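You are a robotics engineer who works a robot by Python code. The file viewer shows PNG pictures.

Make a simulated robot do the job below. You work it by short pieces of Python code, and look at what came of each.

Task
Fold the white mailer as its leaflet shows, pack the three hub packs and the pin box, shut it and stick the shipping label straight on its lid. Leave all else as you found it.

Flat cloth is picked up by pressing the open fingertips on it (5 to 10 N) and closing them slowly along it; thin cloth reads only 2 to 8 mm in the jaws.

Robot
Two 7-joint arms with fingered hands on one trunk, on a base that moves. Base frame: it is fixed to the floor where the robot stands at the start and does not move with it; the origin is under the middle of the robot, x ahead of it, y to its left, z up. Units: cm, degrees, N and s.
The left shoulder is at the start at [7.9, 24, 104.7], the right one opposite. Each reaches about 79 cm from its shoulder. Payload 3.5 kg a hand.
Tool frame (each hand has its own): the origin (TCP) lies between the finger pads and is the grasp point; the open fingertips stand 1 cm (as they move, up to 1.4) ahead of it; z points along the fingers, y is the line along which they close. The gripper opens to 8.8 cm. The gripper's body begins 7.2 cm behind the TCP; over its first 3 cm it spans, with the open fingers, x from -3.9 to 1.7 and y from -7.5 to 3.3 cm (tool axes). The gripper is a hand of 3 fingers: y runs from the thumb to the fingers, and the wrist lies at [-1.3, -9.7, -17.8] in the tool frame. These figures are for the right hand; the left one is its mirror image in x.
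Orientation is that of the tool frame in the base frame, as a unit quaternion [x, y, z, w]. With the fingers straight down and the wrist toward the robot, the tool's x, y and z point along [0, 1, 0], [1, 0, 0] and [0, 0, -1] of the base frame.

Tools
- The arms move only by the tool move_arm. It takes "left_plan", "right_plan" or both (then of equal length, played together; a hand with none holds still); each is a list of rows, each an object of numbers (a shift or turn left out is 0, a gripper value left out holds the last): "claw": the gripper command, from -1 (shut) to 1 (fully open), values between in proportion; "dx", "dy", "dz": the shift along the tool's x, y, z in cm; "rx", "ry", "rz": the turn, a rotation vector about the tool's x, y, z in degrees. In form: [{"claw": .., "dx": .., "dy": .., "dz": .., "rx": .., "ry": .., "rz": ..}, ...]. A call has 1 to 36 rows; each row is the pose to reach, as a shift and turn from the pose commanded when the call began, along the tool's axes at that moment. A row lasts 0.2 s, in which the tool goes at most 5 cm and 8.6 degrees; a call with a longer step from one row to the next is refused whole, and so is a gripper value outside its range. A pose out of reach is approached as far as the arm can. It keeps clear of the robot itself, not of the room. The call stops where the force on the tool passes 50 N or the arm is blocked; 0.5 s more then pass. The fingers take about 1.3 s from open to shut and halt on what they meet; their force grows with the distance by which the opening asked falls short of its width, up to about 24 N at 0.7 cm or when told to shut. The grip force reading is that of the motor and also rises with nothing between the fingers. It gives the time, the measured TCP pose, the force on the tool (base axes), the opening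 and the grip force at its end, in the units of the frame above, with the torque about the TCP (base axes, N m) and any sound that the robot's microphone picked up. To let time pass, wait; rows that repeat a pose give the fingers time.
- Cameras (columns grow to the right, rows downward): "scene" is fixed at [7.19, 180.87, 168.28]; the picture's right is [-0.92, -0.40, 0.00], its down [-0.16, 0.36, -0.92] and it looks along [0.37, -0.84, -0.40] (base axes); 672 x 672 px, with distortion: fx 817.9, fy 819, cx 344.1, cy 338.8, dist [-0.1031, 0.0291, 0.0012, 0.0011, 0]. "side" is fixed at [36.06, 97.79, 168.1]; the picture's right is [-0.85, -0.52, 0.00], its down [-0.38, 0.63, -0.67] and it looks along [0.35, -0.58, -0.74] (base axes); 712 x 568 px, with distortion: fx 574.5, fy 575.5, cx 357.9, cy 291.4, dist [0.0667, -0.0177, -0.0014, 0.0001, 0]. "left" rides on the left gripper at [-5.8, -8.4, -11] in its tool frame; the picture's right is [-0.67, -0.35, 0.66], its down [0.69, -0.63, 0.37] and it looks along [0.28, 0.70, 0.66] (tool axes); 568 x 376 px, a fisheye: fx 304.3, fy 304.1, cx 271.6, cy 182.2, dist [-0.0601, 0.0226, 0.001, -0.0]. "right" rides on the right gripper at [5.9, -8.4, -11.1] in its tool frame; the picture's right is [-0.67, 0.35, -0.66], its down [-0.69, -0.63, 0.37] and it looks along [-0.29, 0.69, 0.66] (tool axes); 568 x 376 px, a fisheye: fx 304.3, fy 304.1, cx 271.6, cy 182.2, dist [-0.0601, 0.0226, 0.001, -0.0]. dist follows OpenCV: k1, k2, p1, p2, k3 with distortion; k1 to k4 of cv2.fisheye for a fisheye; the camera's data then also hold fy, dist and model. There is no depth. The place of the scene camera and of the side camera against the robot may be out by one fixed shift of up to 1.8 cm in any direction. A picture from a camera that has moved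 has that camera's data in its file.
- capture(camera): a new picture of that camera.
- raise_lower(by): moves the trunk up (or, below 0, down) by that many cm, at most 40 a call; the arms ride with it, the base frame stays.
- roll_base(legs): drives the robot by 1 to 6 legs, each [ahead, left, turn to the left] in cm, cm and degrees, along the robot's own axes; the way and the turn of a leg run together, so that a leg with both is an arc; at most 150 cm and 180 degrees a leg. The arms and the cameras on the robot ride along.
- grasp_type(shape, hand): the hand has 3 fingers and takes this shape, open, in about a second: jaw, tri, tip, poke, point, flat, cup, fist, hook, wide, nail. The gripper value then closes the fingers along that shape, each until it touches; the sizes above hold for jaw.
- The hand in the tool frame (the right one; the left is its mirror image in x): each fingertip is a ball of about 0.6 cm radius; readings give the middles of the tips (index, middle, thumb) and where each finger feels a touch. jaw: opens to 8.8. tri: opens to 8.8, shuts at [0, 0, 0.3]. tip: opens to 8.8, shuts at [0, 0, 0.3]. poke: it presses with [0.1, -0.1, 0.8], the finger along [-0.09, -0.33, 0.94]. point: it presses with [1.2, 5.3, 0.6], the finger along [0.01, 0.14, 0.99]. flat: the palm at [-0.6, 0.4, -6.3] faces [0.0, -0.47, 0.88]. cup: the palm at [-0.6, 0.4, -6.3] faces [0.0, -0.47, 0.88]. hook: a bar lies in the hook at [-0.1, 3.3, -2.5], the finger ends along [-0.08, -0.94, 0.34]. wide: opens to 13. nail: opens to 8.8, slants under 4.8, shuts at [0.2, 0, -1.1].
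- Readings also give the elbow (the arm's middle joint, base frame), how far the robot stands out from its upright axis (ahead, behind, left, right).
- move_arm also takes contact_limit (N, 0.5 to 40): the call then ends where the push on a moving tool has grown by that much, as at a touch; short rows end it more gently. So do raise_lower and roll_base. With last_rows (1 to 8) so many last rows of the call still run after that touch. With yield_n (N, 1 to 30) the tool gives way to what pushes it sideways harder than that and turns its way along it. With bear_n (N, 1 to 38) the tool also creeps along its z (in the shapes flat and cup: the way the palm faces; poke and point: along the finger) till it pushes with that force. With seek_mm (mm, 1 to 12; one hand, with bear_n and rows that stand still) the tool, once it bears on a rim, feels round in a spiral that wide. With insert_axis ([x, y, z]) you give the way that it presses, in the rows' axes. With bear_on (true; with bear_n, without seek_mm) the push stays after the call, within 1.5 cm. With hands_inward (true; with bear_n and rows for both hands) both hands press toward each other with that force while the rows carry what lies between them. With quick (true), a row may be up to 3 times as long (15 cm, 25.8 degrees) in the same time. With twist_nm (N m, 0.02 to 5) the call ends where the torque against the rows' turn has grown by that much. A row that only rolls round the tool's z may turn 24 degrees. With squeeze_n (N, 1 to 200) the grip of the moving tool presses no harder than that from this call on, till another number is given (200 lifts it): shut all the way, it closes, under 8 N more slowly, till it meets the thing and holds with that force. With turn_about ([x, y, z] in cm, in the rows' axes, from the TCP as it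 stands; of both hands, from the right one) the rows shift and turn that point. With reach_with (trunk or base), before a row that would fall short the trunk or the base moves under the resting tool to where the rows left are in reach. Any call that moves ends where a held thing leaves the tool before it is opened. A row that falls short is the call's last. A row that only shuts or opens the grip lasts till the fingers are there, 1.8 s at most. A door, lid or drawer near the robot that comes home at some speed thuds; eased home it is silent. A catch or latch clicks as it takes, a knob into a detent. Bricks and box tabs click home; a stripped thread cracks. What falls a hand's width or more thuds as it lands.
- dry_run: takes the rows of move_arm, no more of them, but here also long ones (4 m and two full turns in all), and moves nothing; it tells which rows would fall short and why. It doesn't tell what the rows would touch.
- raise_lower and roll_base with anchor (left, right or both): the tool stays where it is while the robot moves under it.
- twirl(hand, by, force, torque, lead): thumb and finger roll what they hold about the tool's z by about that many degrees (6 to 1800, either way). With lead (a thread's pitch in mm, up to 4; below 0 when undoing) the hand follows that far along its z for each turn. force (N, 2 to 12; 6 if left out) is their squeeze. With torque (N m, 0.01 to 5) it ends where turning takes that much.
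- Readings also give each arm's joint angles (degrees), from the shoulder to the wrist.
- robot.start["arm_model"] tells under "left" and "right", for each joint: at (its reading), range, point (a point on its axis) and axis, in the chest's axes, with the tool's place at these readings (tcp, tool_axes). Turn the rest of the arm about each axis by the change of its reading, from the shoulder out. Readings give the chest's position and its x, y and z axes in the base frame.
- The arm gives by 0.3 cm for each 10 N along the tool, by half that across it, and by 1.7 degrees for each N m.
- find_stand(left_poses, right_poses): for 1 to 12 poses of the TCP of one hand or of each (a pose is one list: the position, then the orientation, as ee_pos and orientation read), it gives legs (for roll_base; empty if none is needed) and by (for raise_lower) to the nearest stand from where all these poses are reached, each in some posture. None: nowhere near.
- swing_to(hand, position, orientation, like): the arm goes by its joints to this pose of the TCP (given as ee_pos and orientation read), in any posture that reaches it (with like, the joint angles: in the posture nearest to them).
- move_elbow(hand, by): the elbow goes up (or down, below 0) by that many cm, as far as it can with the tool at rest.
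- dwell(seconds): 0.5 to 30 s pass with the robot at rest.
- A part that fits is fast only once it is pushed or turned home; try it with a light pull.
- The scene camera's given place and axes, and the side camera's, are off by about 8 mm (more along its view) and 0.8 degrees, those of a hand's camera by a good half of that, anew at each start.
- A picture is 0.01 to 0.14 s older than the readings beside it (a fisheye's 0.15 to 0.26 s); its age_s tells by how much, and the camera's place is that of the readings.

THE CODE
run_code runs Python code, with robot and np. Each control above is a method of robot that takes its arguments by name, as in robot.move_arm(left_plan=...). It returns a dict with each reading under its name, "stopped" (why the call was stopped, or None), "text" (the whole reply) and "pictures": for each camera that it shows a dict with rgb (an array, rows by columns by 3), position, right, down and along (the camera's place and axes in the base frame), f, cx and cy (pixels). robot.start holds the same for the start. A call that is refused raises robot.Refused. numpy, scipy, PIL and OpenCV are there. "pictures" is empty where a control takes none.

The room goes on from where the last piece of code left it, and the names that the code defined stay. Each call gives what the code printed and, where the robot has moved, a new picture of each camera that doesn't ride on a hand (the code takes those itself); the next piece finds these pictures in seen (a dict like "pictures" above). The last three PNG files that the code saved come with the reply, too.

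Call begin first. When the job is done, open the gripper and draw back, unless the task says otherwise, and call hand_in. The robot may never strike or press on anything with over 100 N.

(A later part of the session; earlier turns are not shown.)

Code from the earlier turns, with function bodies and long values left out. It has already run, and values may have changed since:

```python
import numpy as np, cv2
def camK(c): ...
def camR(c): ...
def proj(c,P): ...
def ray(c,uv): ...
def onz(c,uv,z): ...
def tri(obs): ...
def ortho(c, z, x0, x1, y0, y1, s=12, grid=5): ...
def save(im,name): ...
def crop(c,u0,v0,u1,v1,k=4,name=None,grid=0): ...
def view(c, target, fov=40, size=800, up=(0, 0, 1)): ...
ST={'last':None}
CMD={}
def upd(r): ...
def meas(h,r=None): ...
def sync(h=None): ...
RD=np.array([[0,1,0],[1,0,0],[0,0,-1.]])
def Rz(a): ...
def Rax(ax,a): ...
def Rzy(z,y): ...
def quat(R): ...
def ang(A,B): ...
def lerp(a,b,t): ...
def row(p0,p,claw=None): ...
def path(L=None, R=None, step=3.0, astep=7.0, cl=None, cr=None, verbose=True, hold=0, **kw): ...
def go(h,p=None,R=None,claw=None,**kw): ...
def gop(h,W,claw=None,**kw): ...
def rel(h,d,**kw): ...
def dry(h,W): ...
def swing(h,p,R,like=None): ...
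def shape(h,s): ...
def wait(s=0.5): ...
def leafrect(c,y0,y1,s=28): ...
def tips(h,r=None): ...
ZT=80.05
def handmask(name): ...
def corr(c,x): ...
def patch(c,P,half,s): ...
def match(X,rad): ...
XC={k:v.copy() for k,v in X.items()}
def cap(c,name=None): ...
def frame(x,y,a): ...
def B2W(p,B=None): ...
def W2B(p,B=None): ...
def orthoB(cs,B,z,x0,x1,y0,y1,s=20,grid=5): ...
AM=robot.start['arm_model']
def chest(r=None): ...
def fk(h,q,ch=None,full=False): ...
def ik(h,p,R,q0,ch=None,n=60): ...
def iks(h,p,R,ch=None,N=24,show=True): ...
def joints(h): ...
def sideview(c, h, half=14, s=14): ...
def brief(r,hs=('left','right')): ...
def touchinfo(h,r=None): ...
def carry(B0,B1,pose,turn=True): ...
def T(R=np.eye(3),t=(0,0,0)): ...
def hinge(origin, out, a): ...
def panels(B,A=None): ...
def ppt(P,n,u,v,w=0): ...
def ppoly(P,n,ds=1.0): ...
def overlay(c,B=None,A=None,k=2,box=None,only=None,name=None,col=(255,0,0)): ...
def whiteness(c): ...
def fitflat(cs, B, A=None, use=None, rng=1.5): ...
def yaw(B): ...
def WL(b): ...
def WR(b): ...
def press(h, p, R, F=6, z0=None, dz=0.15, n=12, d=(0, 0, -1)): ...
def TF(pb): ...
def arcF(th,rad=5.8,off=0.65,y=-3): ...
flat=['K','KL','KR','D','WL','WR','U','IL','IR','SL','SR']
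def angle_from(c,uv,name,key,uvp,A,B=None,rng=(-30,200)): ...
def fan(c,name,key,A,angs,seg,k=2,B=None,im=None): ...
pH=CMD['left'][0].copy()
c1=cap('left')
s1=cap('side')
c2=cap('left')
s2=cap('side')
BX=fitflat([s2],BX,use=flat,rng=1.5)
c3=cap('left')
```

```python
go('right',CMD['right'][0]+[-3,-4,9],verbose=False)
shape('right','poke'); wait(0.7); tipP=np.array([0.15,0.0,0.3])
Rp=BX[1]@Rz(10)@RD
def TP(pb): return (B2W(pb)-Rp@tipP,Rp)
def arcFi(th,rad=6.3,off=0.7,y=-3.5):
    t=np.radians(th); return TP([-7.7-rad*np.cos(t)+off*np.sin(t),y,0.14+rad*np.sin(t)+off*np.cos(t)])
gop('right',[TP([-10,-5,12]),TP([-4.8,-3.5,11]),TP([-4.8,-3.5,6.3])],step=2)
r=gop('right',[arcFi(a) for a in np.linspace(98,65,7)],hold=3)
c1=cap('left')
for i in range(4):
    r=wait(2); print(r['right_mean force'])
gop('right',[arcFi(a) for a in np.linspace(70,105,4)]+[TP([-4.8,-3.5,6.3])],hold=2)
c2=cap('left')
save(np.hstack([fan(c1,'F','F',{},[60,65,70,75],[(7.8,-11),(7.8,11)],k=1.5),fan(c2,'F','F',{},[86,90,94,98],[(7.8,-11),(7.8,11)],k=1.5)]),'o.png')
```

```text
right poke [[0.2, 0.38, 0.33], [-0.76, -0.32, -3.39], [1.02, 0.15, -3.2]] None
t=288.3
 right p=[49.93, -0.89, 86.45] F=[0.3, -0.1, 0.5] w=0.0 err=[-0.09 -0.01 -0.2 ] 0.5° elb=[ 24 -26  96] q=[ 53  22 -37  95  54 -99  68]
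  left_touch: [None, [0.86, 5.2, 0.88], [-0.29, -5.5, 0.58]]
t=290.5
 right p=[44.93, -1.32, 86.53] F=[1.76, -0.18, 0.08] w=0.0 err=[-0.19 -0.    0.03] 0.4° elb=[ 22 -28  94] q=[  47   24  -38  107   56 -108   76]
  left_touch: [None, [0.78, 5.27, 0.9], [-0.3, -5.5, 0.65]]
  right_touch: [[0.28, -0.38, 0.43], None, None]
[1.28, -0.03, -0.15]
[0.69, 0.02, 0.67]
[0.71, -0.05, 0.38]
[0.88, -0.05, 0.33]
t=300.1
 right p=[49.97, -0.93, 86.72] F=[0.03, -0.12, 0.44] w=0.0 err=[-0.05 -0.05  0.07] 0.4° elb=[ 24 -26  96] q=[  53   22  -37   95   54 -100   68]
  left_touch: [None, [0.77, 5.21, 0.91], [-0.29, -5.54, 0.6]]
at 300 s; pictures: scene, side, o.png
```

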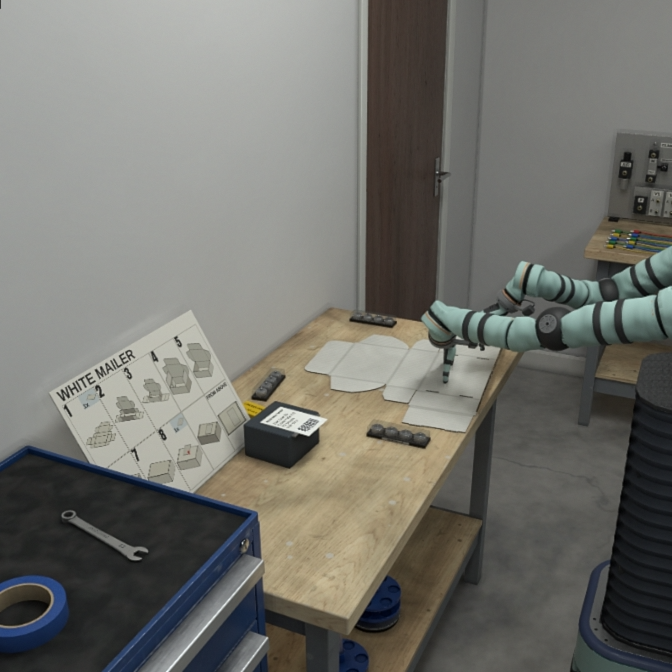

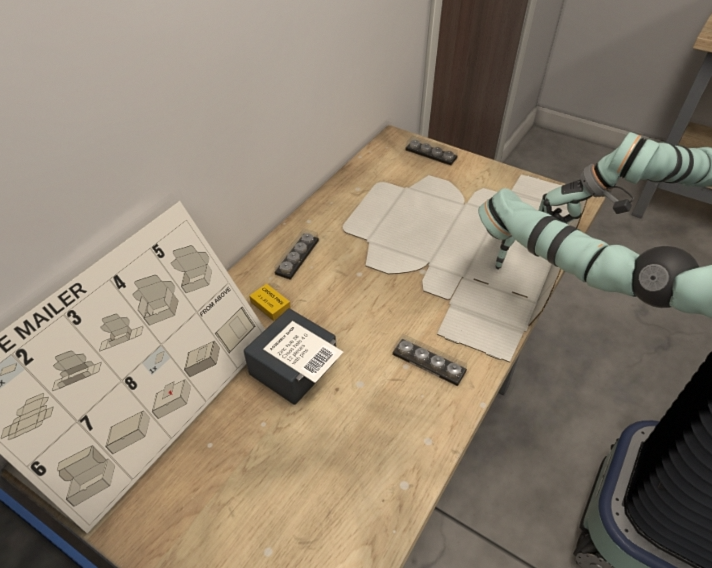

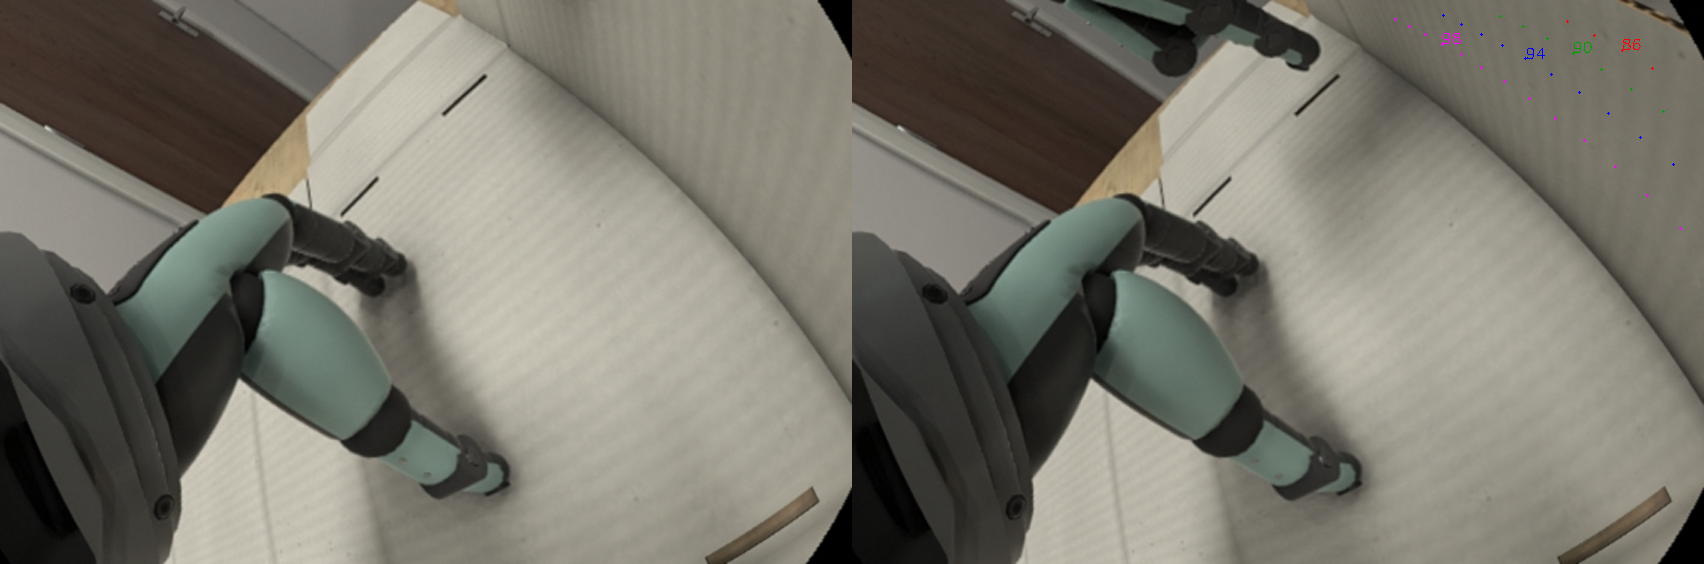

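```python
gop('right',[TP([-4.8,-3.5,11])],verbose=False)
Rp=BX[1]@Rz(10)@Rax([0,1,0],-25)@RD
def arcFo(th,rad=6.3,off=0.8,y=-3.5):
    t=np.radians(th); return TP([-7.7-rad*np.cos(t)-off*np.sin(t),y,0.14+rad*np.sin(t)-off*np.cos(t)])
gop('right',[TP([-12.5,-3.5,11]),TP([-12.5,-3.5,6])],step=2,verbose=False)
c0=cap('left')
r=gop('right',[arcFo(a) for a in np.linspace(70,108,7)],hold=3)
c1=cap('left')
for i in range(5):
    r=wait(2); print(r['right_mean force'])
gop('right',[arcFo(a) for a in np.linspace(100,65,4)],hold=2)
c2=cap('left')
save(np.hstack([fan(c0,'F','F',{},[76,78,80,82],[(7.8,-11),(7.8,11)],k=1),fan(c1,'F','F',{},[100,104,108,112],[(7.8,-11),(7.8,11)],k=1),fan(c2,'F','F',{},[86,90,94,98],[(7.8,-11),(7.8,11)],k=1)]),'o.png')
```

```text
t=307.4
 right p=[48.01, -1.15, 86.81] F=[-1.46, 0.18, 0.3] w=0.0 err=[-0.19 -0.09  0.11] 0.3° elb=[ 19 -31  93] q=[ 42  30 -46 111  20 -78  76]
  left_touch: [None, [0.73, 5.22, 0.92], [-0.24, -5.5, 0.59]]
  right_touch: [[0.35, 0.37, 0.97], None, None]
[-1.35, -0.14, 0.09]
[-0.92, -0.03, 0.48]
[-1.4, -0.09, -0.09]
[-0.94, 0.02, 0.46]
[-1.05, 0.08, -0.14]
t=319.1
 right p=[43.45, -1.38, 85.86] F=[0.14, -0.2, -0.24] w=0.0 err=[-0.19  0.09  0.03] 0.3° elb=[ 16 -32  91] q=[ 35  30 -47 119  17 -82  78]
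  left_touch: [None, [0.86, 5.19, 0.79], [-0.36, -5.38, 0.6]]
at 319 s; pictures: scene, side, o.png
```

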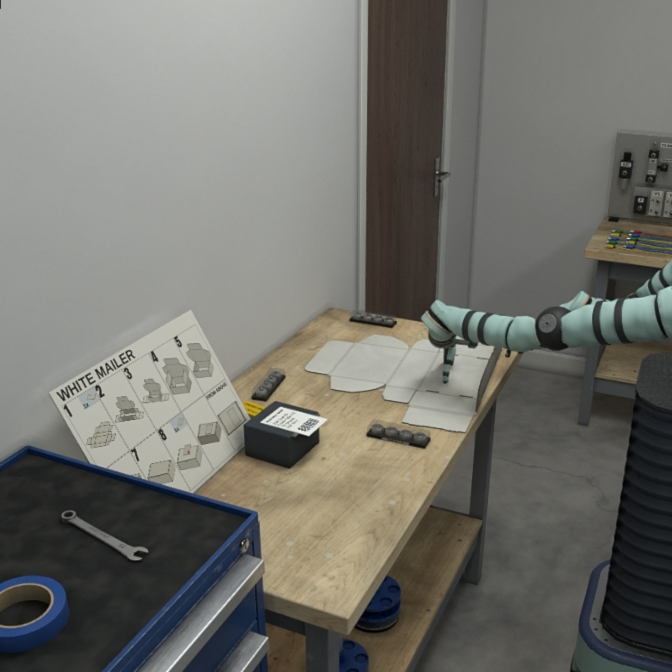

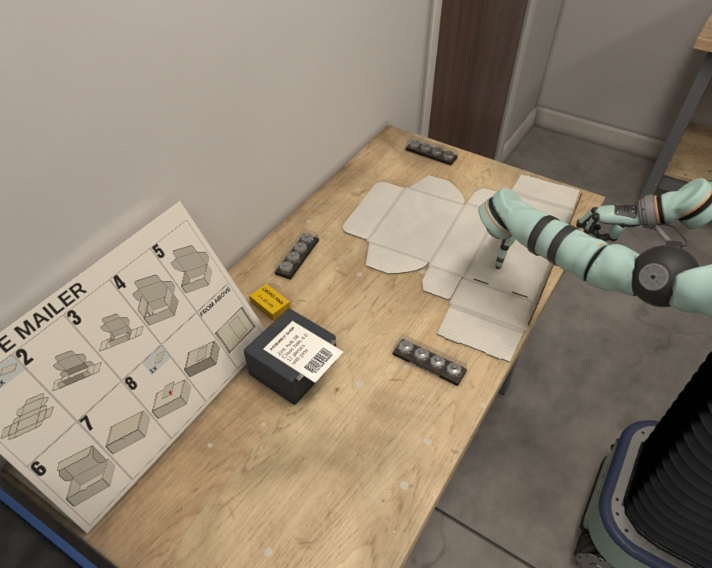

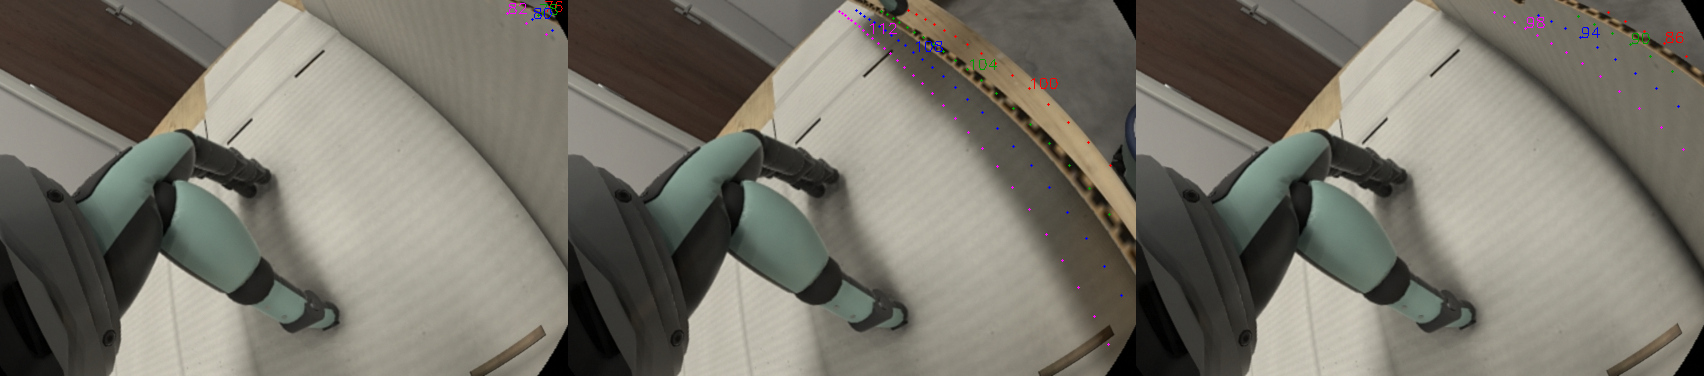

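```python
A=dict(F=87)
go('right',CMD['right'][0]+[0,-3,10],verbose=False)
go('left',CMD['left'][0]+[0,0,13],verbose=False)
path(L=[((50,22,98),Rz(-40)@RD)],R=[((46,-18,98),Rz(10)@RD)])
r=upd(robot.roll_base(legs=[[16,-4,0]])); sync(); brief(r); print(r['robot x, y, heading'])
r=upd(robot.raise_lower(by=-6,anchor='both')); sync(); brief(r); print(r['chest position'],r['robot x, y, heading'])
cs=cap('side'); BX=fitflat([cs],BX,use=flat)
for yw in (-90,-130):
    Rk=BX[1]@Rz(yw)@Rax([0,1,0],41)@RD
    print(yw); o=iks('right',B2W([20,-18,1]),Rk)
```

```text
t=326.2
 left p=[49.74, 22.1, 97.82] F=[-0.6, 0.5, 0.5] w=8.57 err=[-0.26  0.1  -0.18] 0.3° elb=[ 23  43 101] q=[  52   43  -16  101   94 -106   34]
 right p=[46.05, -17.96, 97.78] F=[0.2, 0.7, 0.5] w=0.0 err=[ 0.05  0.04 -0.22] 0.3° elb=[ 20 -40 101] q=[  48   51  -20  117   85 -114   76]
t=328.3
 left p=[65.63, 18.19, 97.82] F=[-0.2, -0.3, 0.0] w=8.58 err=[0. 0. 0.] 0.0° elb=[ 39  39 101] q=[  52   43  -16  101   94 -106   34]
 right p=[61.98, -21.72, 97.79] F=[-0.1, 0.0, 0.3] w=0.0 err=[0. 0. 0.] 0.0° elb=[ 36 -44 102] q=[  48   51  -20  117   85 -114   76]
[9.81, -0.87, 0.2]
t=329.9
 left p=[65.51, 18.23, 97.94] F=[-0.2, 0.0, -0.4] w=8.58 err=[0. 0. 0.] 0.0° elb=[42 41 99] q=[  63   50  -15  106  106 -112   45]
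 right p=[61.95, -21.64, 97.84] F=[0.4, -1.0, 0.1] w=0.0 err=[0. 0. 0.] 0.0° elb=[ 39 -46 100] q=[  60   59  -18  122  101 -122   86]
[14.1, -0.58, 108.03] [9.79, -0.86, 0.2]
fit [54.46  3.19] 5.05 n 177 res 0.04
-90
[  93.   36.  -83.   49. -109.   92.  -91.] margin 47 elbow [ 50. -30. 106.] wrist [ 75. -17. 101.]
[ 103.   35. -107.   49.  -82.   80.  -90.] margin 40 elbow [ 50. -29. 110.] wrist [ 75. -17. 101.]
[  75.    3.   22.   48.  123.  137. -142.] margin 26 elbow [ 47. -19.  95.] wrist [ 75. -17. 101.]
[ 89.  35. -72.  49. 119. -98. 147.] margin 25 elbow [ 50. -30. 104.] wrist [ 75. -17. 101.]
[  77.   -0.   30.   49.   36. -135.  136.] margin 23 elbow [ 47. -18.  96.] wrist [ 75. -17. 101.]
[  74.   19.  -17.   48.   83. -128.  152.] margin 20 elbow [ 48. -26.  97.] wrist [ 75. -17. 101.]
[  81.   -6.   48.   49.  101.  130. -149.] margin 17 elbow [ 47. -15.  97.] wrist [ 75. -17. 101.]
[  84.   -8.   56.   49.    6. -127.  121.] margin 15 elbow [ 47. -14.  98.] wrist [ 75. -17. 101.]
[ 103.  -11.  107.   49.   67.  102. -146.] margin 12 elbow [ 47. -11. 105.] wrist [ 75. -17. 101.]
[ 102.  -11.  105.   49.  -48. -103.   98.] margin 12 elbow [ 47. -11. 104.] wrist [ 75. -17. 101.]
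-130
[  93.   40.  -82.   62. -112.   89.  -40.] margin 52 elbow [ 49. -32. 106.] wrist [ 72. -16. 101.]
[ 104.   39. -107.   62.  -86.   74.  -38.] margin 40 elbow [ 50. -30. 111.] wrist [ 72. -16. 101.]
[  70.   -2.   22.   61.  114.  143. -107.] margin 21 elbow [ 45. -18.  92.] wrist [ 72. -16. 101.]
[  72.   26.  -31.   61.   93. -124. -159.] margin 13 elbow [ 47. -29.  96.] wrist [ 72. -16. 101.]
[ 104.  -19.  106.   62.  -48. -100.  132.] margin 4 elbow [ 45.  -7. 104.] wrist [ 72. -16. 101.]
[  89.  -19.   74.   62.  -17. -118.  147.] margin 4 elbow [45. -9. 99.] wrist [ 72. -16. 101.]
[  97.  -20.   91.   62.   76.  109. -112.] margin 3 elbow [ 45.  -8. 101.] wrist [ 72. -16. 101.]
at 330 s; pictures: scene, side
```

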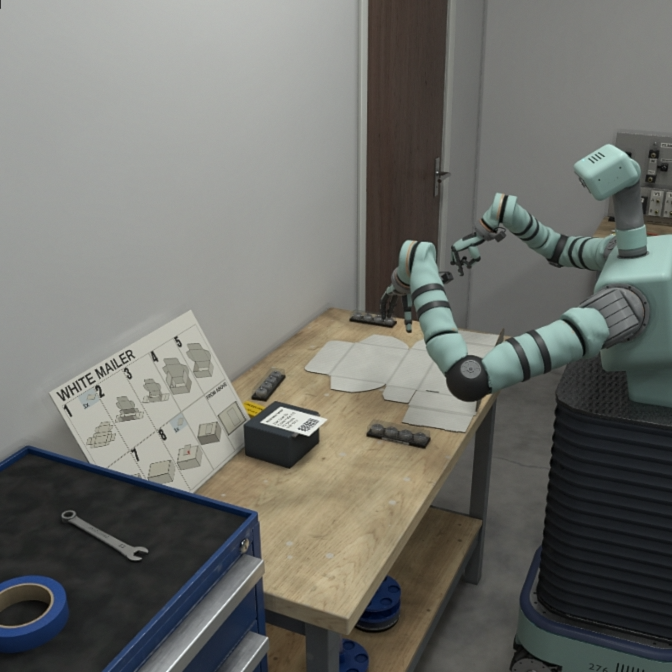

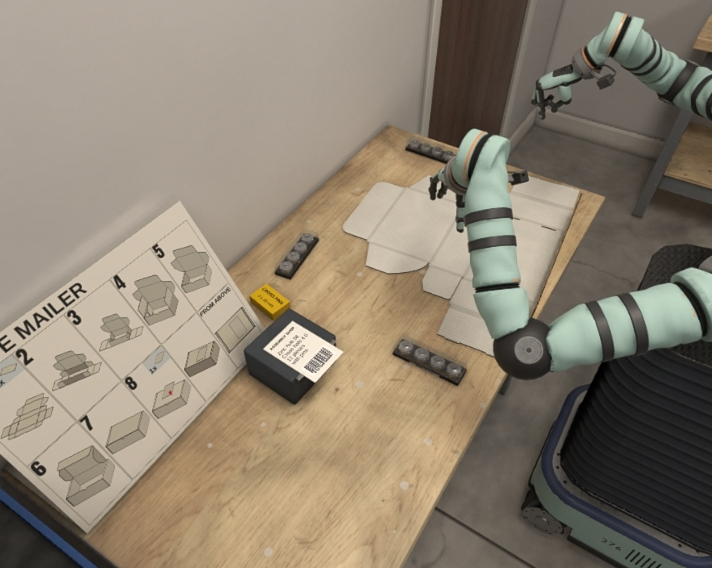

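```python
m=AM['right']; Rt=np.array(m['tool_axes']).T
print([( (np.array(m['point'][i])-m['tcp'])@Rt ).round(1) for i in (4,5,6)], (np.array(m['axis'][6])@Rt).round(2))
lib5=r'''
FING={ # right hand, (y,z) chains: index, middle, thumb ; x of tips
 'open':dict(i=[(1,2.6,-6.7),(.8,4.3,-3.0),(.5,5.0,.2)],m=[(-1,2.6,-6.7),(-.9,5.0,-3.2),(-.9,5.0,.3)],t=[(0,-2.5,-7.5),(0,-4,-4.2),(0,-5,.1)]),
 'shut':dict(i=[(1,2.6,-6.7),(.8,1.7,-2.8),(.5,.5,.3)],m=[(-1,2.6,-6.7),(-.9,2.3,-2.8),(-.9,.5,.3)],t=[(0,-2.3,-7.5),(0,-2.2,-3.6),(0,-.6,.3)]),
 'wide':dict(i=[(1,2.6,-6.7),(.8,5.7,-4.0),(.5,7.0,-1.2)],m=[(-1,2.6,-6.7),(-.9,6,-4.4),(-.9,7.1,-1.1)],t=[(0,-2.5,-7.5),(0,-4,-4.4),(0,-7.1,-1.3)]),
 'poke':dict(i=[(1,2.6,-6.7),(.5,1.3,-2.7),(.15,0,.3)],m=[(-1,2.6,-6.7),(-.9,2.2,-2.6),(-.8,-.3,-3.9)],t=[(0,-2.3,-7.5),(0,-4,-4),(.3,-1.8,-2.1)]),
 'flat':dict(i=[(1,2.6,-6.7),(1,6,-4.2),(1,8.2,-2.1)],m=[(-1,2.6,-6.7),(-.9,6.3,-4.4),(-.9,8.9,-1.6)],t=[(1.5,-2,-8),(2.6,1.2,-6),(3.4,4.75,-3.9)]),
 'point':dict(i=[(1,2.6,-6.7),(1.2,4.6,-3.0),(1.25,5.3,0)],m=[(-1,2.6,-6.7),(-.9,1.6,-2.4),(-.8,-.6,-4.7)],t=[(0,-2.3,-7.5),(.7,-1.4,-3.6),(1.5,2.6,-2.3)]),
}
def handsph(h,sh,w=1.0):
    if sh=='jaw': F={k:np.array(FING['shut'][k])*(1-w)+np.array(FING['open'][k])*w for k in 'imt'}
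    else: F={k:np.array(FING[sh][k]) for k in 'imt'}
    S=[];N=[]
    def seg(a,b,r0,r1,n,nm):
        for t in np.linspace(0,1,n): S.append(np.r_[np.array(a)*(1-t)+np.array(b)*t,r0*(1-t)+r1*t]); N.append(nm)
    for k in 'im':
        seg(F[k][0],F[k][1],.8,.72,6,k+'1'); seg(F[k][1],F[k][2],.7,.55,6,k+'2')
    seg(F['t'][0],F['t'][1],1.45,.95,5,'t1'); seg(F['t'][1],F['t'][2],.75,.55,7,'t2')
    for x in (-1.2,0,.8): seg((x,1.8,-7.3),(x-.4,-3,-10.2),1.1,1.4,6,'palm')
    ax=np.array([0,.793,.609]); p7=np.array([-1.3,-5.4,-14.5])
    seg(p7+ax*1.3,p7-ax*1,3.1,3.3,2,'flange'); seg(p7-ax*3,p7-ax*5.5,3.8,4.5,2,'wrist')
    seg((1.5,-6,-13),(5,-8.2,-12.2),.6,.6,4,'strut'); seg((6,-8.9,-11.6),(6,-9.3,-12),1.7,1.7,2,'cam')
    S=np.array(S)
    if h=='left': S[:,0]*=-1
    return S,N
def worldsph(h,pose,sh,w=1.0,q=None):
    S,N=handsph(h,sh,w); W=np.c_[pose[0]+S[:,:3]@pose[1].T,S[:,3]]
    if q is not None:
        pts=fk(h,q,None,True)[2]; ex=[]
        for t in np.linspace(0,1,8): ex.append(np.r_[pts[3]*(1-t)+pts[5]*t,4.8 if t==0 else 4.2]); N=N+['fore']
        W=np.r_[W,ex]
    return W,N
def pdist(P,n,X):
    M,pl=P[n]; L=(X-M[:3,3])@M[:3,:3]; pl=np.array(pl,np.float32)
    d2=np.array([max(0,-cv2.pointPolygonTest(pl,(float(a),float(b)),True)) for a,b in L[:,:2]])
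    return np.hypot(d2,L[:,2])-0.14
def clear(h,pose,sh,A,w=1.0,q=None,B=None,lim=1.2,skip=(),show=True):
    W,N=worldsph(h,pose,sh,w,q); P=panels(B or BX,A); out={}
    for n in list(P)+['table']:
        if n in skip: continue
        d=(pdist(P,n,W[:,:3]) if n!='table' else np.where(W[:,0]+W[:,3]>44,W[:,2]-ZT,99))-W[:,3]
        for i in np.where(d<lim)[0]: out[n+':'+N[i]]=round(float(min(out.get(n+':'+N[i],9),d[i])),1)
    if show: print(h,out)
    return out
def hh(pl,shl,pr,shr,wl=1,wr=1):
    a,Na=worldsph('left',pl,shl,wl); b,Nb=worldsph('right',pr,shr,wr)
    D=np.linalg.norm(a[:,None,:3]-b[None,:,:3],axis=-1)-a[:,None,3]-b[None,:,3]; i,j=np.unravel_index(D.argmin(),D.shape)
    return round(float(D.min()),1),Na[i],Nb[j]
def drawsph(im,c,W,k):
    for s in W:
        q=proj(c,s[:3]); cv2.circle(im,(int((q[0]+.5)*k),int((q[1]+.5)*k)),int(s[3]*c['f']/((s[:3]-c['position'])@c['along'])*k),(255,255,0),1)
    return im
'''
open('lib5.py','w').write(lib5); exec(lib5)
XC['scene']=np.zeros(6)
cs=cap('side'); im=cv2.resize(cs['rgb'],None,fx=3,fy=3,interpolation=cv2.INTER_CUBIC)
drawsph(im,cs,worldsph('left',meas('left'),'jaw',1,joints('left'))[0],3); drawsph(im,cs,worldsph('right',meas('right'),'poke',1,joints('right'))[0],3)
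save(im[0:1200,1150:2136],'o.png')
```

```text
[array([-13.5, -24.7, -16.5]), array([ -1.3,  -9.7, -17.8]), array([ -1.3,  -6.4, -13.4])] [0.  0.6 0.8]
at 330 s; pictures: o.png
```

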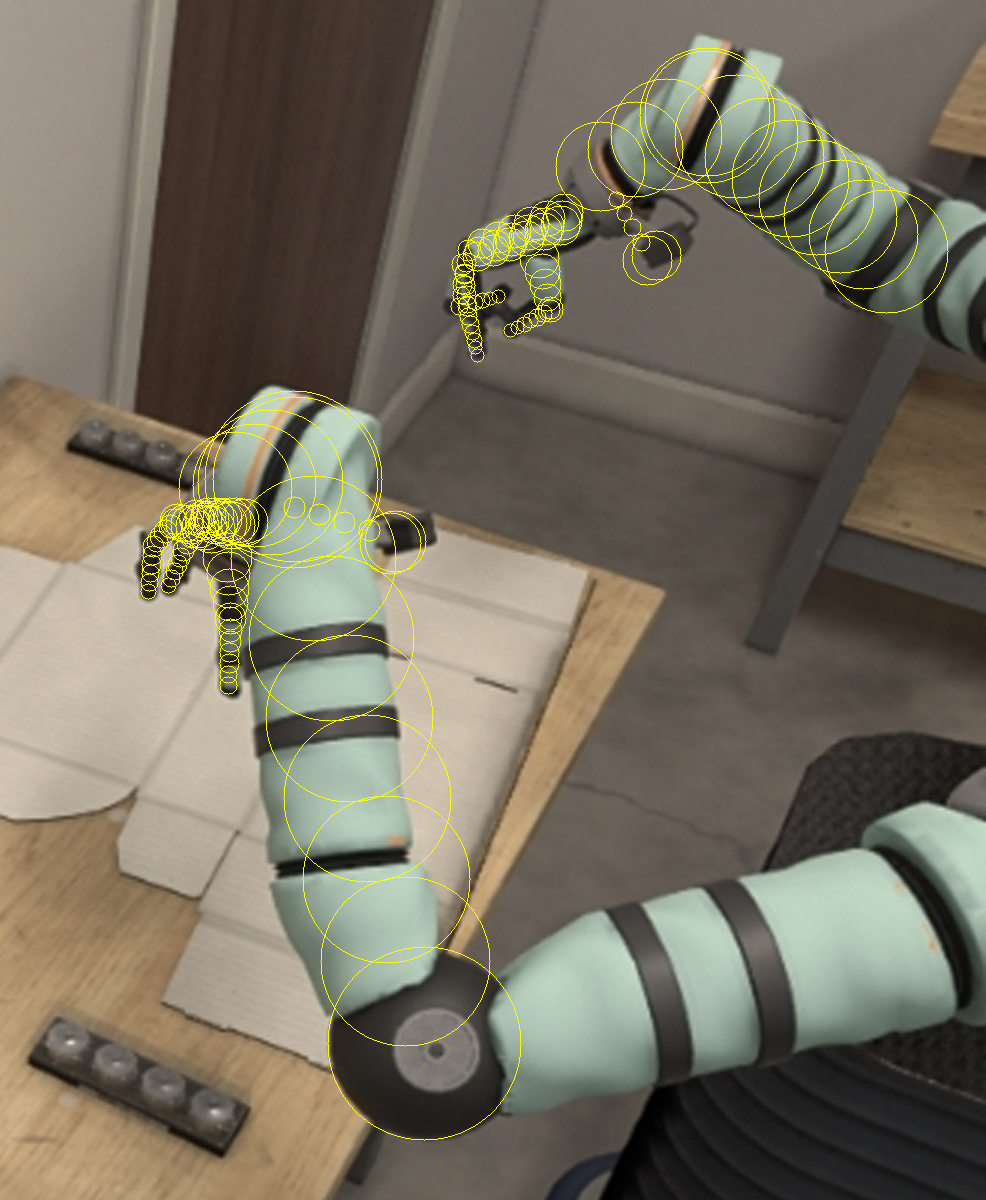

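```python
lib5=lib5.replace("ax=np.array([0,.793,.609]); p7=np.array([-1.3,-5.4,-14.5])","ax=np.array([0,.6,.8]); p7=np.array([-1.3,-6.4,-13.4])")
lib5=lib5.replace("seg(p7+ax*1.3,p7-ax*1,3.1,3.3,2,'flange'); seg(p7-ax*3,p7-ax*5.5,3.8,4.5,2,'wrist')","seg(p7+ax*1.6,p7-ax*0.5,3.0,3.3,2,'flange'); seg(p7-ax*3,p7-ax*5.5,3.9,4.9,2,'wrist')")
lib5=lib5.replace("seg((1.5,-6,-13),(5,-8.2,-12.2),.6,.6,4,'strut'); seg((6,-8.9,-11.6),(6,-9.3,-12),1.7,1.7,2,'cam')","seg((1,-6,-12),(5,-8.5,-12.2),.7,.7,4,'strut'); seg((6.1,-9.0,-11.7),(6.4,-9.6,-12.3),1.7,1.8,2,'cam')")
lib5=lib5.replace("np.r_[pts[3]*(1-t)+pts[5]*t,4.8 if t==0 else 4.2]","np.r_[pts[3],4.9] if t==0 else np.r_[pts[4]*(8/7-t*8/7)+pts[5]*(t*8/7-1/7),4.1]")
open('lib5.py','w').write(lib5); exec(lib5)
RH=BX[1]@Rz(-70)@RD@Rax([1,0,0],-1.8)
clear('left',(B2W([3,0,1]),RH),'jaw',dict(A,K=80))
go('left',B2W([3,0,13]),RH); go('left',B2W([3,0,2]),RH,verbose=False)
press('left',B2W([3,0,1.0]),RH,F=14)
Rk=BX[1]@Rz(-122)@Rax([0,1,0],41)@RD
pk=B2W([19.0,-18.5,14])
q,e,pts=ik('right',pk,Rk,[93,45,-82,70,-112,89,-40]); print(q,e)
swing('right',pk,Rk,like=q)
```

```text
left {'B:i2': 0.1, 'B:m2': 0.0, 'B:t2': -0.1, 'table:i2': 0.4, 'table:m2': 0.3, 'table:t2': 0.2}
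t=332.3
 left p=[57.82, 3.61, 92.98] F=[0.6, 0.4, 0.2] w=8.57 err=[ 0.37  0.15 -0.07] 0.3° elb=[44 34 94] q=[  63   35  -26  116  102 -109   39]
t=340.6
 left p=[57.62, 3.57, 80.99] F=[0.38, 4.96, 17.81] w=8.52 err=[0.17 0.11 0.69] 1.7° elb=[37 33 85] q=[ 44  27 -26 113  81 -98  20]
  left_touch: [None, [0.67, 5.18, 1.01], [0.1, -5.52, 0.26]]
[109.98796805  46.95373587 -91.69086241  65.06597605 -99.46650073
  96.37963067 -53.10892591] 5.568274960153327e-14
t=345.1
 right p=[75.06, -13.49, 94.06] F=[-0.5, -0.7, -0.1] w=0.0 err=[0. 0. 0.] 0.0° elb=[ 48 -33 116] q=[111  48 -92  67 -99  96 -52]
  left_touch: [None, [0.73, 5.28, 0.85], [0.02, -5.61, 0.37]]
 joints [110.8, 47.7, -92.1, 66.6, -99.1, 96.2, -52.4] elbow [48.31, -33.01, 116.13]
at 345 s; pictures: scene, side
```

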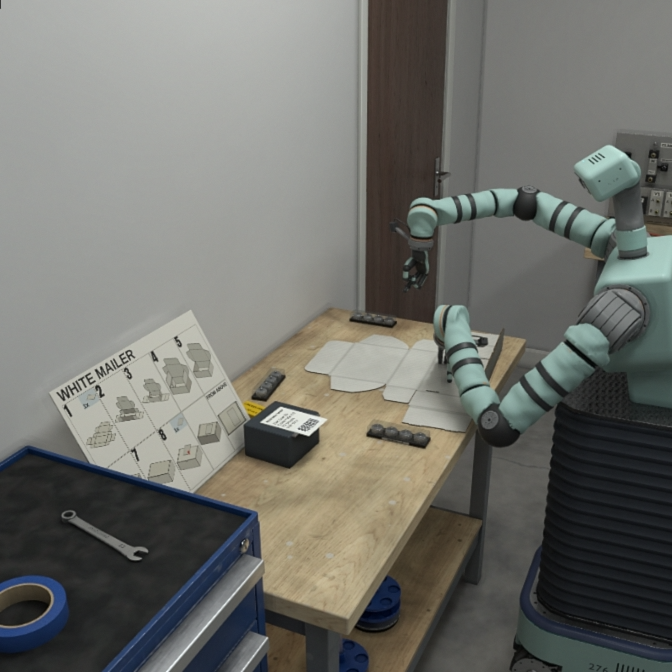

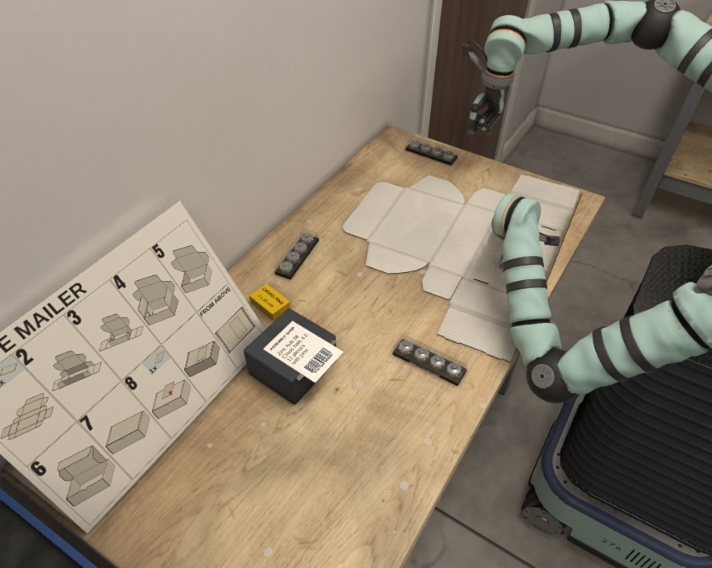

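```python
def elbow(h,by):
    r=upd(robot.move_elbow(hand=h,by=by)); brief(r,[h]); return r
elbow('left',17)
tipP=np.array(ST['last']['right_fingertips'][0]); print(tipP)
def TK(pb,R=None):
    R=Rk if R is None else R
    return (B2W(pb)-R@tipP,R)
e0=np.array([20.3,-16.6,0]); din=np.array([np.cos(np.radians(58)),np.sin(np.radians(58)),0])
gop('right',[TK(e0-1.6*din+[0,0,5]),TK(e0-1.6*din+[0,0,1.5])],hold=2)
r=press('right',TK(e0-1.6*din+[0,0,0.9])[0],Rk,F=2,dz=0.1)
print(W2B(tips('right')),r['right_fingertips'])
cr_=cap('right'); cl_=cap('left')
save(np.hstack([overlay(cr_,A=A,k=1.5),overlay(cl_,A=A,k=1.5)]),'o.png')
```

```text
t=346.4
 left p=[57.65, 3.57, 81.03] F=[-0.8, 3.8, 17.0] w=8.51 err=[0.2  0.11 0.73] 1.6° elb=[ 44  40 101] q=[ 74  54 -69 114  80 -53  28]
  left_touch: [None, [0.5, 5.22, 0.9], [-0.01, -5.64, 0.27]]
[0.14 0.14 0.35]
t=347.9
 right p=[74.88, -12.95, 81.72] F=[-0.2, -0.12, -0.03] w=0.0 err=[-0.36  0.08 -0.19] 0.5° elb=[ 49 -32 109] q=[  98   43  -92   66 -102   83  -45]
  left_touch: [None, [0.54, 5.33, 0.95], [0.01, -5.53, 0.25]]
t=352.8
 right p=[75.13, -13.1, 80.81] F=[-0.64, -0.32, 2.25] w=0.0 err=[-0.11 -0.07  0.1 ] 0.3° elb=[ 49 -32 109] q=[  97   42  -92   64 -102   82  -46]
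  left_touch: [None, [0.65, 5.33, 0.84], [-0.03, -5.49, 0.3]]
  right_touch: [[0.41, 0.27, 0.81], None, None]
[[ 19.48513552 -17.92171033   0.64726821]
 [ 17.14442137 -19.60995245   4.00439433]
 [ 18.5017829  -20.02572199   3.55930402]] [[0.21, -0.14, 0.27], [-0.87, -0.31, -4.02], [0.5, -0.3, -3.44]]
at 353 s; pictures: scene, side, o.png
```

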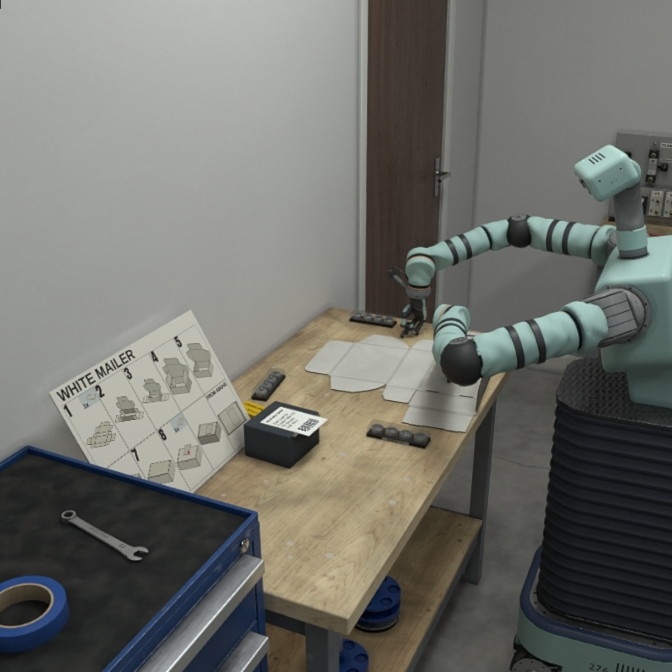

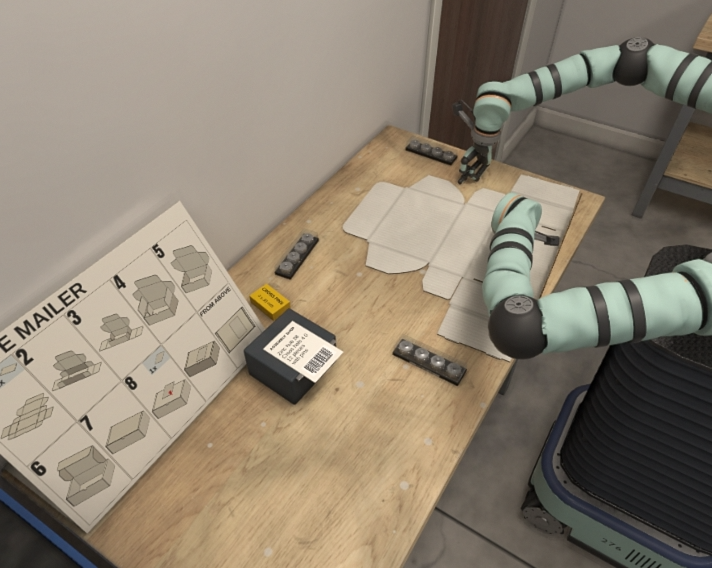

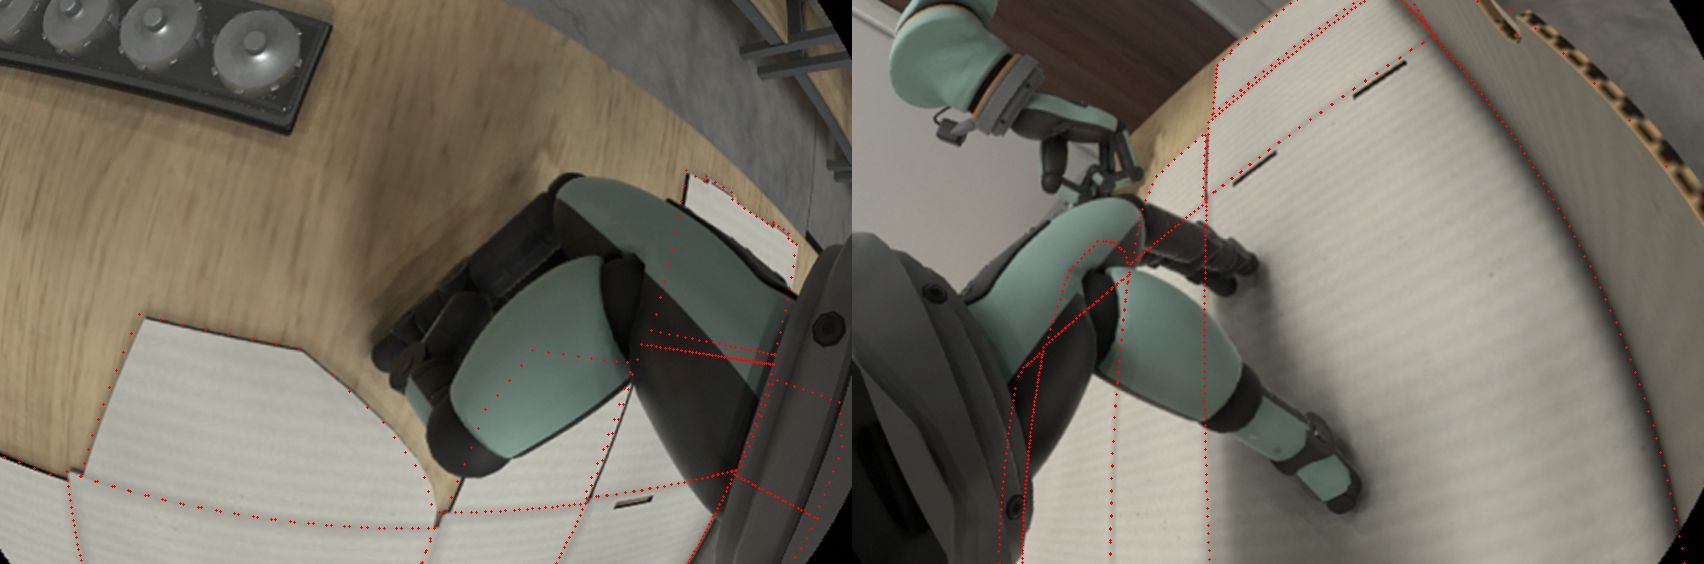

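```python
p0=CMD['right'][0].copy()-[0,0,0.05]; dw=BX[1]@din
for d in np.arange(0.5,3.3,0.3):
    r=go('right',p0+dw*d,hold=3,verbose=False); F=np.array(r['right_mean force'])
    print(round(d,2),'Falong %.1f Fz %.1f'%(F@dw,F[2]),W2B(tips('right')[0]).round(2),r.get('right_touch'))
    if -F@dw>6: break
cr_=cap('right'); cs=cap('side')
save(np.hstack([crop(cr_,150,130,400,376,3),crop(cs,410,130,533,253,6)]),'o.png')
```

```text
0.5 Falong -0.6 Fz 3.1 [ 19.61 -17.74   0.58] [[0.42, 0.17, 0.86], None, None]
0.8 Falong -1.8 Fz 5.0 [ 19.8  -17.41   0.61] [[0.34, 0.15, 0.84], None, None]
1.1 Falong -2.6 Fz 6.6 [ 20.11 -17.22   0.74] [[0.46, 0.31, 0.9], None, None]
1.4 Falong -1.9 Fz 6.0 [ 20.17 -16.89   0.74] [[0.4, 0.41, 0.92], None, None]
1.7 Falong -2.6 Fz 5.9 [ 20.4  -16.71   0.65] [[0.4, 0.27, 0.93], None, None]
2.0 Falong -5.8 Fz 6.5 [ 20.36 -16.65   0.63] [[0.36, 0.35, 0.79], None, None]
2.3 Falong -7.0 Fz 7.4 [ 20.55 -16.48   0.68] [[0.2, 0.18, 0.73], None, None]
at 360 s; pictures: scene, side, o.png
```

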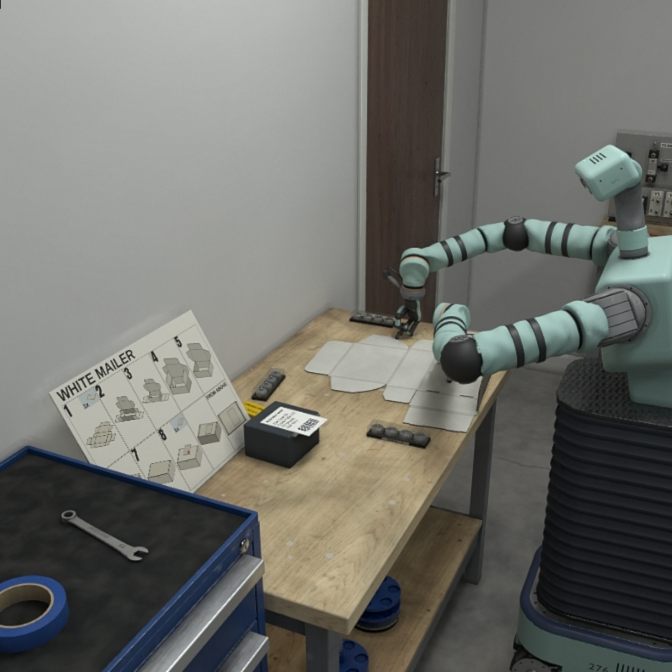

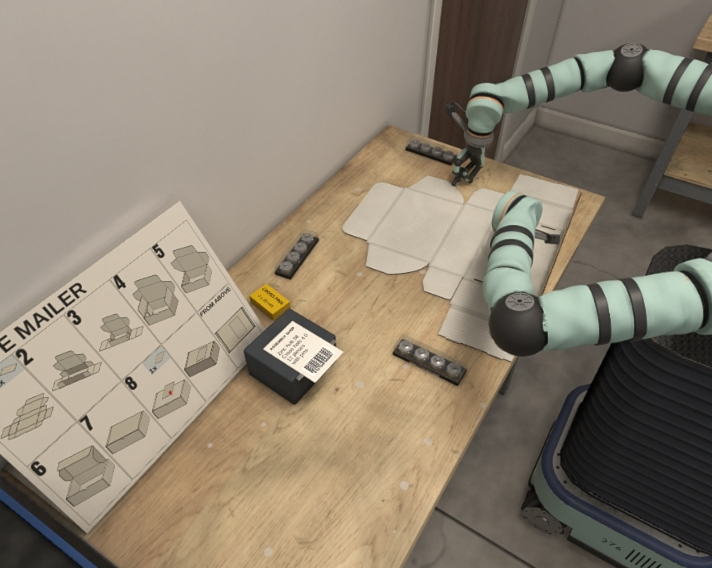

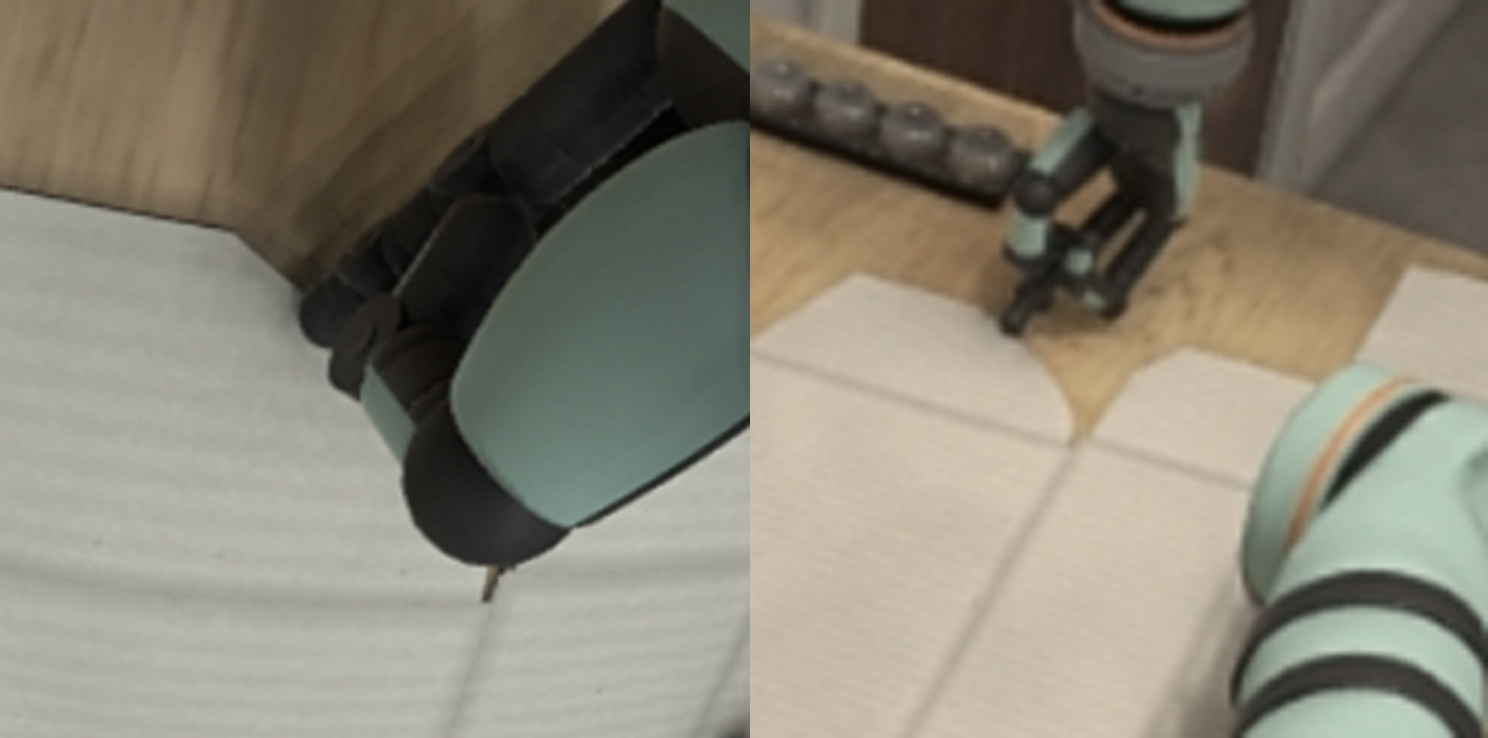

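```python
go('right',p0+dw*0.5,verbose=False); go('right',p0+[-2,-4,14],verbose=False)
go('left',CMD['left'][0]+[0,0,13])
cs=cap('side'); BX=fitflat([cs],BX,use=flat)
def Rback(th,pitch=10):
    R0=Rzy((0,np.cos(np.radians(pitch)),-np.sin(np.radians(pitch))),(0,0,-1))
    return BX[1]@Rax([0,-1,0],th)@R0
tipI=np.array([0.5,2.0,0.3]); tipM=np.array([-0.9,2.0,0.3])
def PB(th,thh,s=10.0,y=-9.3,off=0.65):
    R=Rback(thh); t=np.radians(th); n=np.array([-np.sin(t),0,np.cos(t)])
    return (B2W(np.array([7.7+s*np.cos(t),y,0.14+s*np.sin(t)])-off*n)-R@tipI,R)
hold=(B2W([-2.3,0,1.1]),BX[1]@Rz(-20)@RD)
for th,thh in [(11,0),(30,20),(60,50),(90,75),(105,80),(120,85)]:
    p=PB(th,thh); o=iks('right',p[0],p[1],show=(th in(11,120)))
    print(th,end=' '); clear('right',p,'jaw',dict(A,K=th),w=0.35); clear('left',hold,'jaw',dict(A,K=th,D=4),w=0.7,skip=('B','table')); print(hh(hold,'jaw',p,'jaw',0.7,0.35))
o=iks('left',B2W([-7.9,0,5.5]),BX[1]@RD)
```

```text
t=364.7
 left p=[57.44, 3.5, 92.95] F=[0.0, 0.0, 0.2] w=8.66 err=[-0.01  0.04 -0.35] 0.2° elb=[ 45  41 110] q=[ 90  60 -65 118 101 -64  32]
fit [54.48  3.1 ] 5.56 n 211 res 0.05
[ 81.  40. -68.  59. -79.  75. -95.] margin 57 elbow [ 48. -34. 101.] wrist [ 73. -20.  96.]
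[  72.   34.  -46.   58. -104.   88.  -96.] margin 56 elbow [ 47. -33.  97.] wrist [ 73. -20.  96.]
[  95.   42.  -98.   59.  -45.   63. -104.] margin 49 elbow [ 49. -33. 107.] wrist [ 73. -20.  96.]
[ 74.  36. -50.  58. 130. -85. 134.] margin 34 elbow [ 47. -33.  98.] wrist [ 73. -20.  96.]
[  64.   14.   -2.   58.  101. -119.  147.] margin 25 elbow [ 45. -26.  91.] wrist [ 73. -20.  96.]
[ 103.  -12.  117.   58.  -11. -123.   98.] margin 11 elbow [ 47. -10. 104.] wrist [ 73. -20.  96.]
11 right {'K:m1': 0.9, 'K:m2': 0.2, 'KR:m1': 0.3, 'KR:m2': 0.5, 'KR:palm': 0.6, 'D:i1': 1.2, 'D:i2': -0.0, 'D:m2': -0.2, 'WR:i1': -0.5, 'WR:i2': -0.1, 'WR:m1': 0.0, 'WR:m2': -0.1, 'WR:palm': 0.3, 'table:i1': 0.6, 'table:i2': 0.7, 'table:m1': 0.0, 'table:m2': 0.0}
left {}
(15.7, 'm1', 'm2')
30 right {'K:m1': 0.9, 'K:m2': 0.2, 'KR:m1': 0.3, 'KR:m2': 0.5, 'KR:palm': 0.5, 'D:i1': 1.2, 'D:i2': -0.0, 'D:m2': -0.2, 'WR:i1': -0.5, 'WR:i2': -0.1, 'WR:m1': 0.0, 'WR:m2': -0.0, 'WR:palm': 0.3}
left {}
(14.5, 'm1', 't2')
60 right {'K:m1': 0.9, 'K:m2': 0.2, 'KR:m1': 0.3, 'KR:m2': 0.5, 'KR:palm': 0.5, 'D:i1': 1.2, 'D:i2': -0.0, 'D:m2': -0.2, 'WR:i1': -0.5, 'WR:i2': -0.1, 'WR:m1': 0.0, 'WR:m2': -0.0, 'WR:palm': 0.3}
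left {}
(11.1, 'i1', 't2')
90 right {'K:m1': 0.8, 'K:m2': 0.2, 'KR:m1': 0.3, 'KR:m2': 0.4, 'KR:palm': 0.7, 'D:i1': 1.2, 'D:i2': -0.0, 'D:m2': -0.3, 'WR:i1': -0.5, 'WR:i2': -0.1, 'WR:m1': -0.1, 'WR:m2': -0.2, 'WR:palm': 0.2}
left {}
(7.3, 'i1', 't2')
105 right {'K:m1': 0.6, 'K:m2': 0.1, 'KR:m1': 0.3, 'KR:m2': 0.3, 'KR:palm': 1.1, 'D:i1': 1.2, 'D:i2': 0.0, 'D:m2': -0.6, 'WR:i1': -0.4, 'WR:i2': -0.0, 'WR:m1': -0.3, 'WR:m2': -0.4, 'WR:palm': 0.0}
left {}
(6.1, 'i1', 't2')
[ 11.  15.  -9. 124.  73. -48.  68.] margin 20 elbow [ 20. -32.  78.] wrist [ 45. -23.  89.]
[  15.   30.  -18.  124. -132.   32. -119.] margin 20 elbow [ 23. -38.  80.] wrist [ 45. -23.  89.]
[ 21.  44. -30. 124.  39. -18. 105.] margin 20 elbow [ 26. -44.  85.] wrist [ 45. -23.  89.]
[ 59.  68. -80. 126. 111.  37.  27.] margin 18 elbow [ 37. -48. 100.] wrist [ 45. -23.  89.]
[  65.   69.  -87.  126.  -50.  -41. -129.] margin 18 elbow [ 38. -48. 102.] wrist [ 45. -23.  89.]
120 right {'K:m1': 0.5, 'K:m2': 0.0, 'FR:flange': -0.2, 'KR:m1': 0.2, 'KR:m2': 0.2, 'D:i2': 0.0, 'D:m2': -0.7, 'WR:i1': -0.3, 'WR:i2': 0.0, 'WR:m1': -0.5, 'WR:m2': -0.6, 'WR:palm': -0.1}
left {'U:wrist': 0.5}
(5.6, 'i1', 't2')
[ 124.   32. -107.  137. -150.   98.  -67.] margin 7 elbow [ 48.  23. 121.] wrist [ 37.   3. 103.]
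[  21.  -18.  -38.  135.   28. -160.   88.] margin 4 elbow [23. 11. 80.] wrist [ 37.   3. 103.]
at 365 s; pictures: scene, side
```

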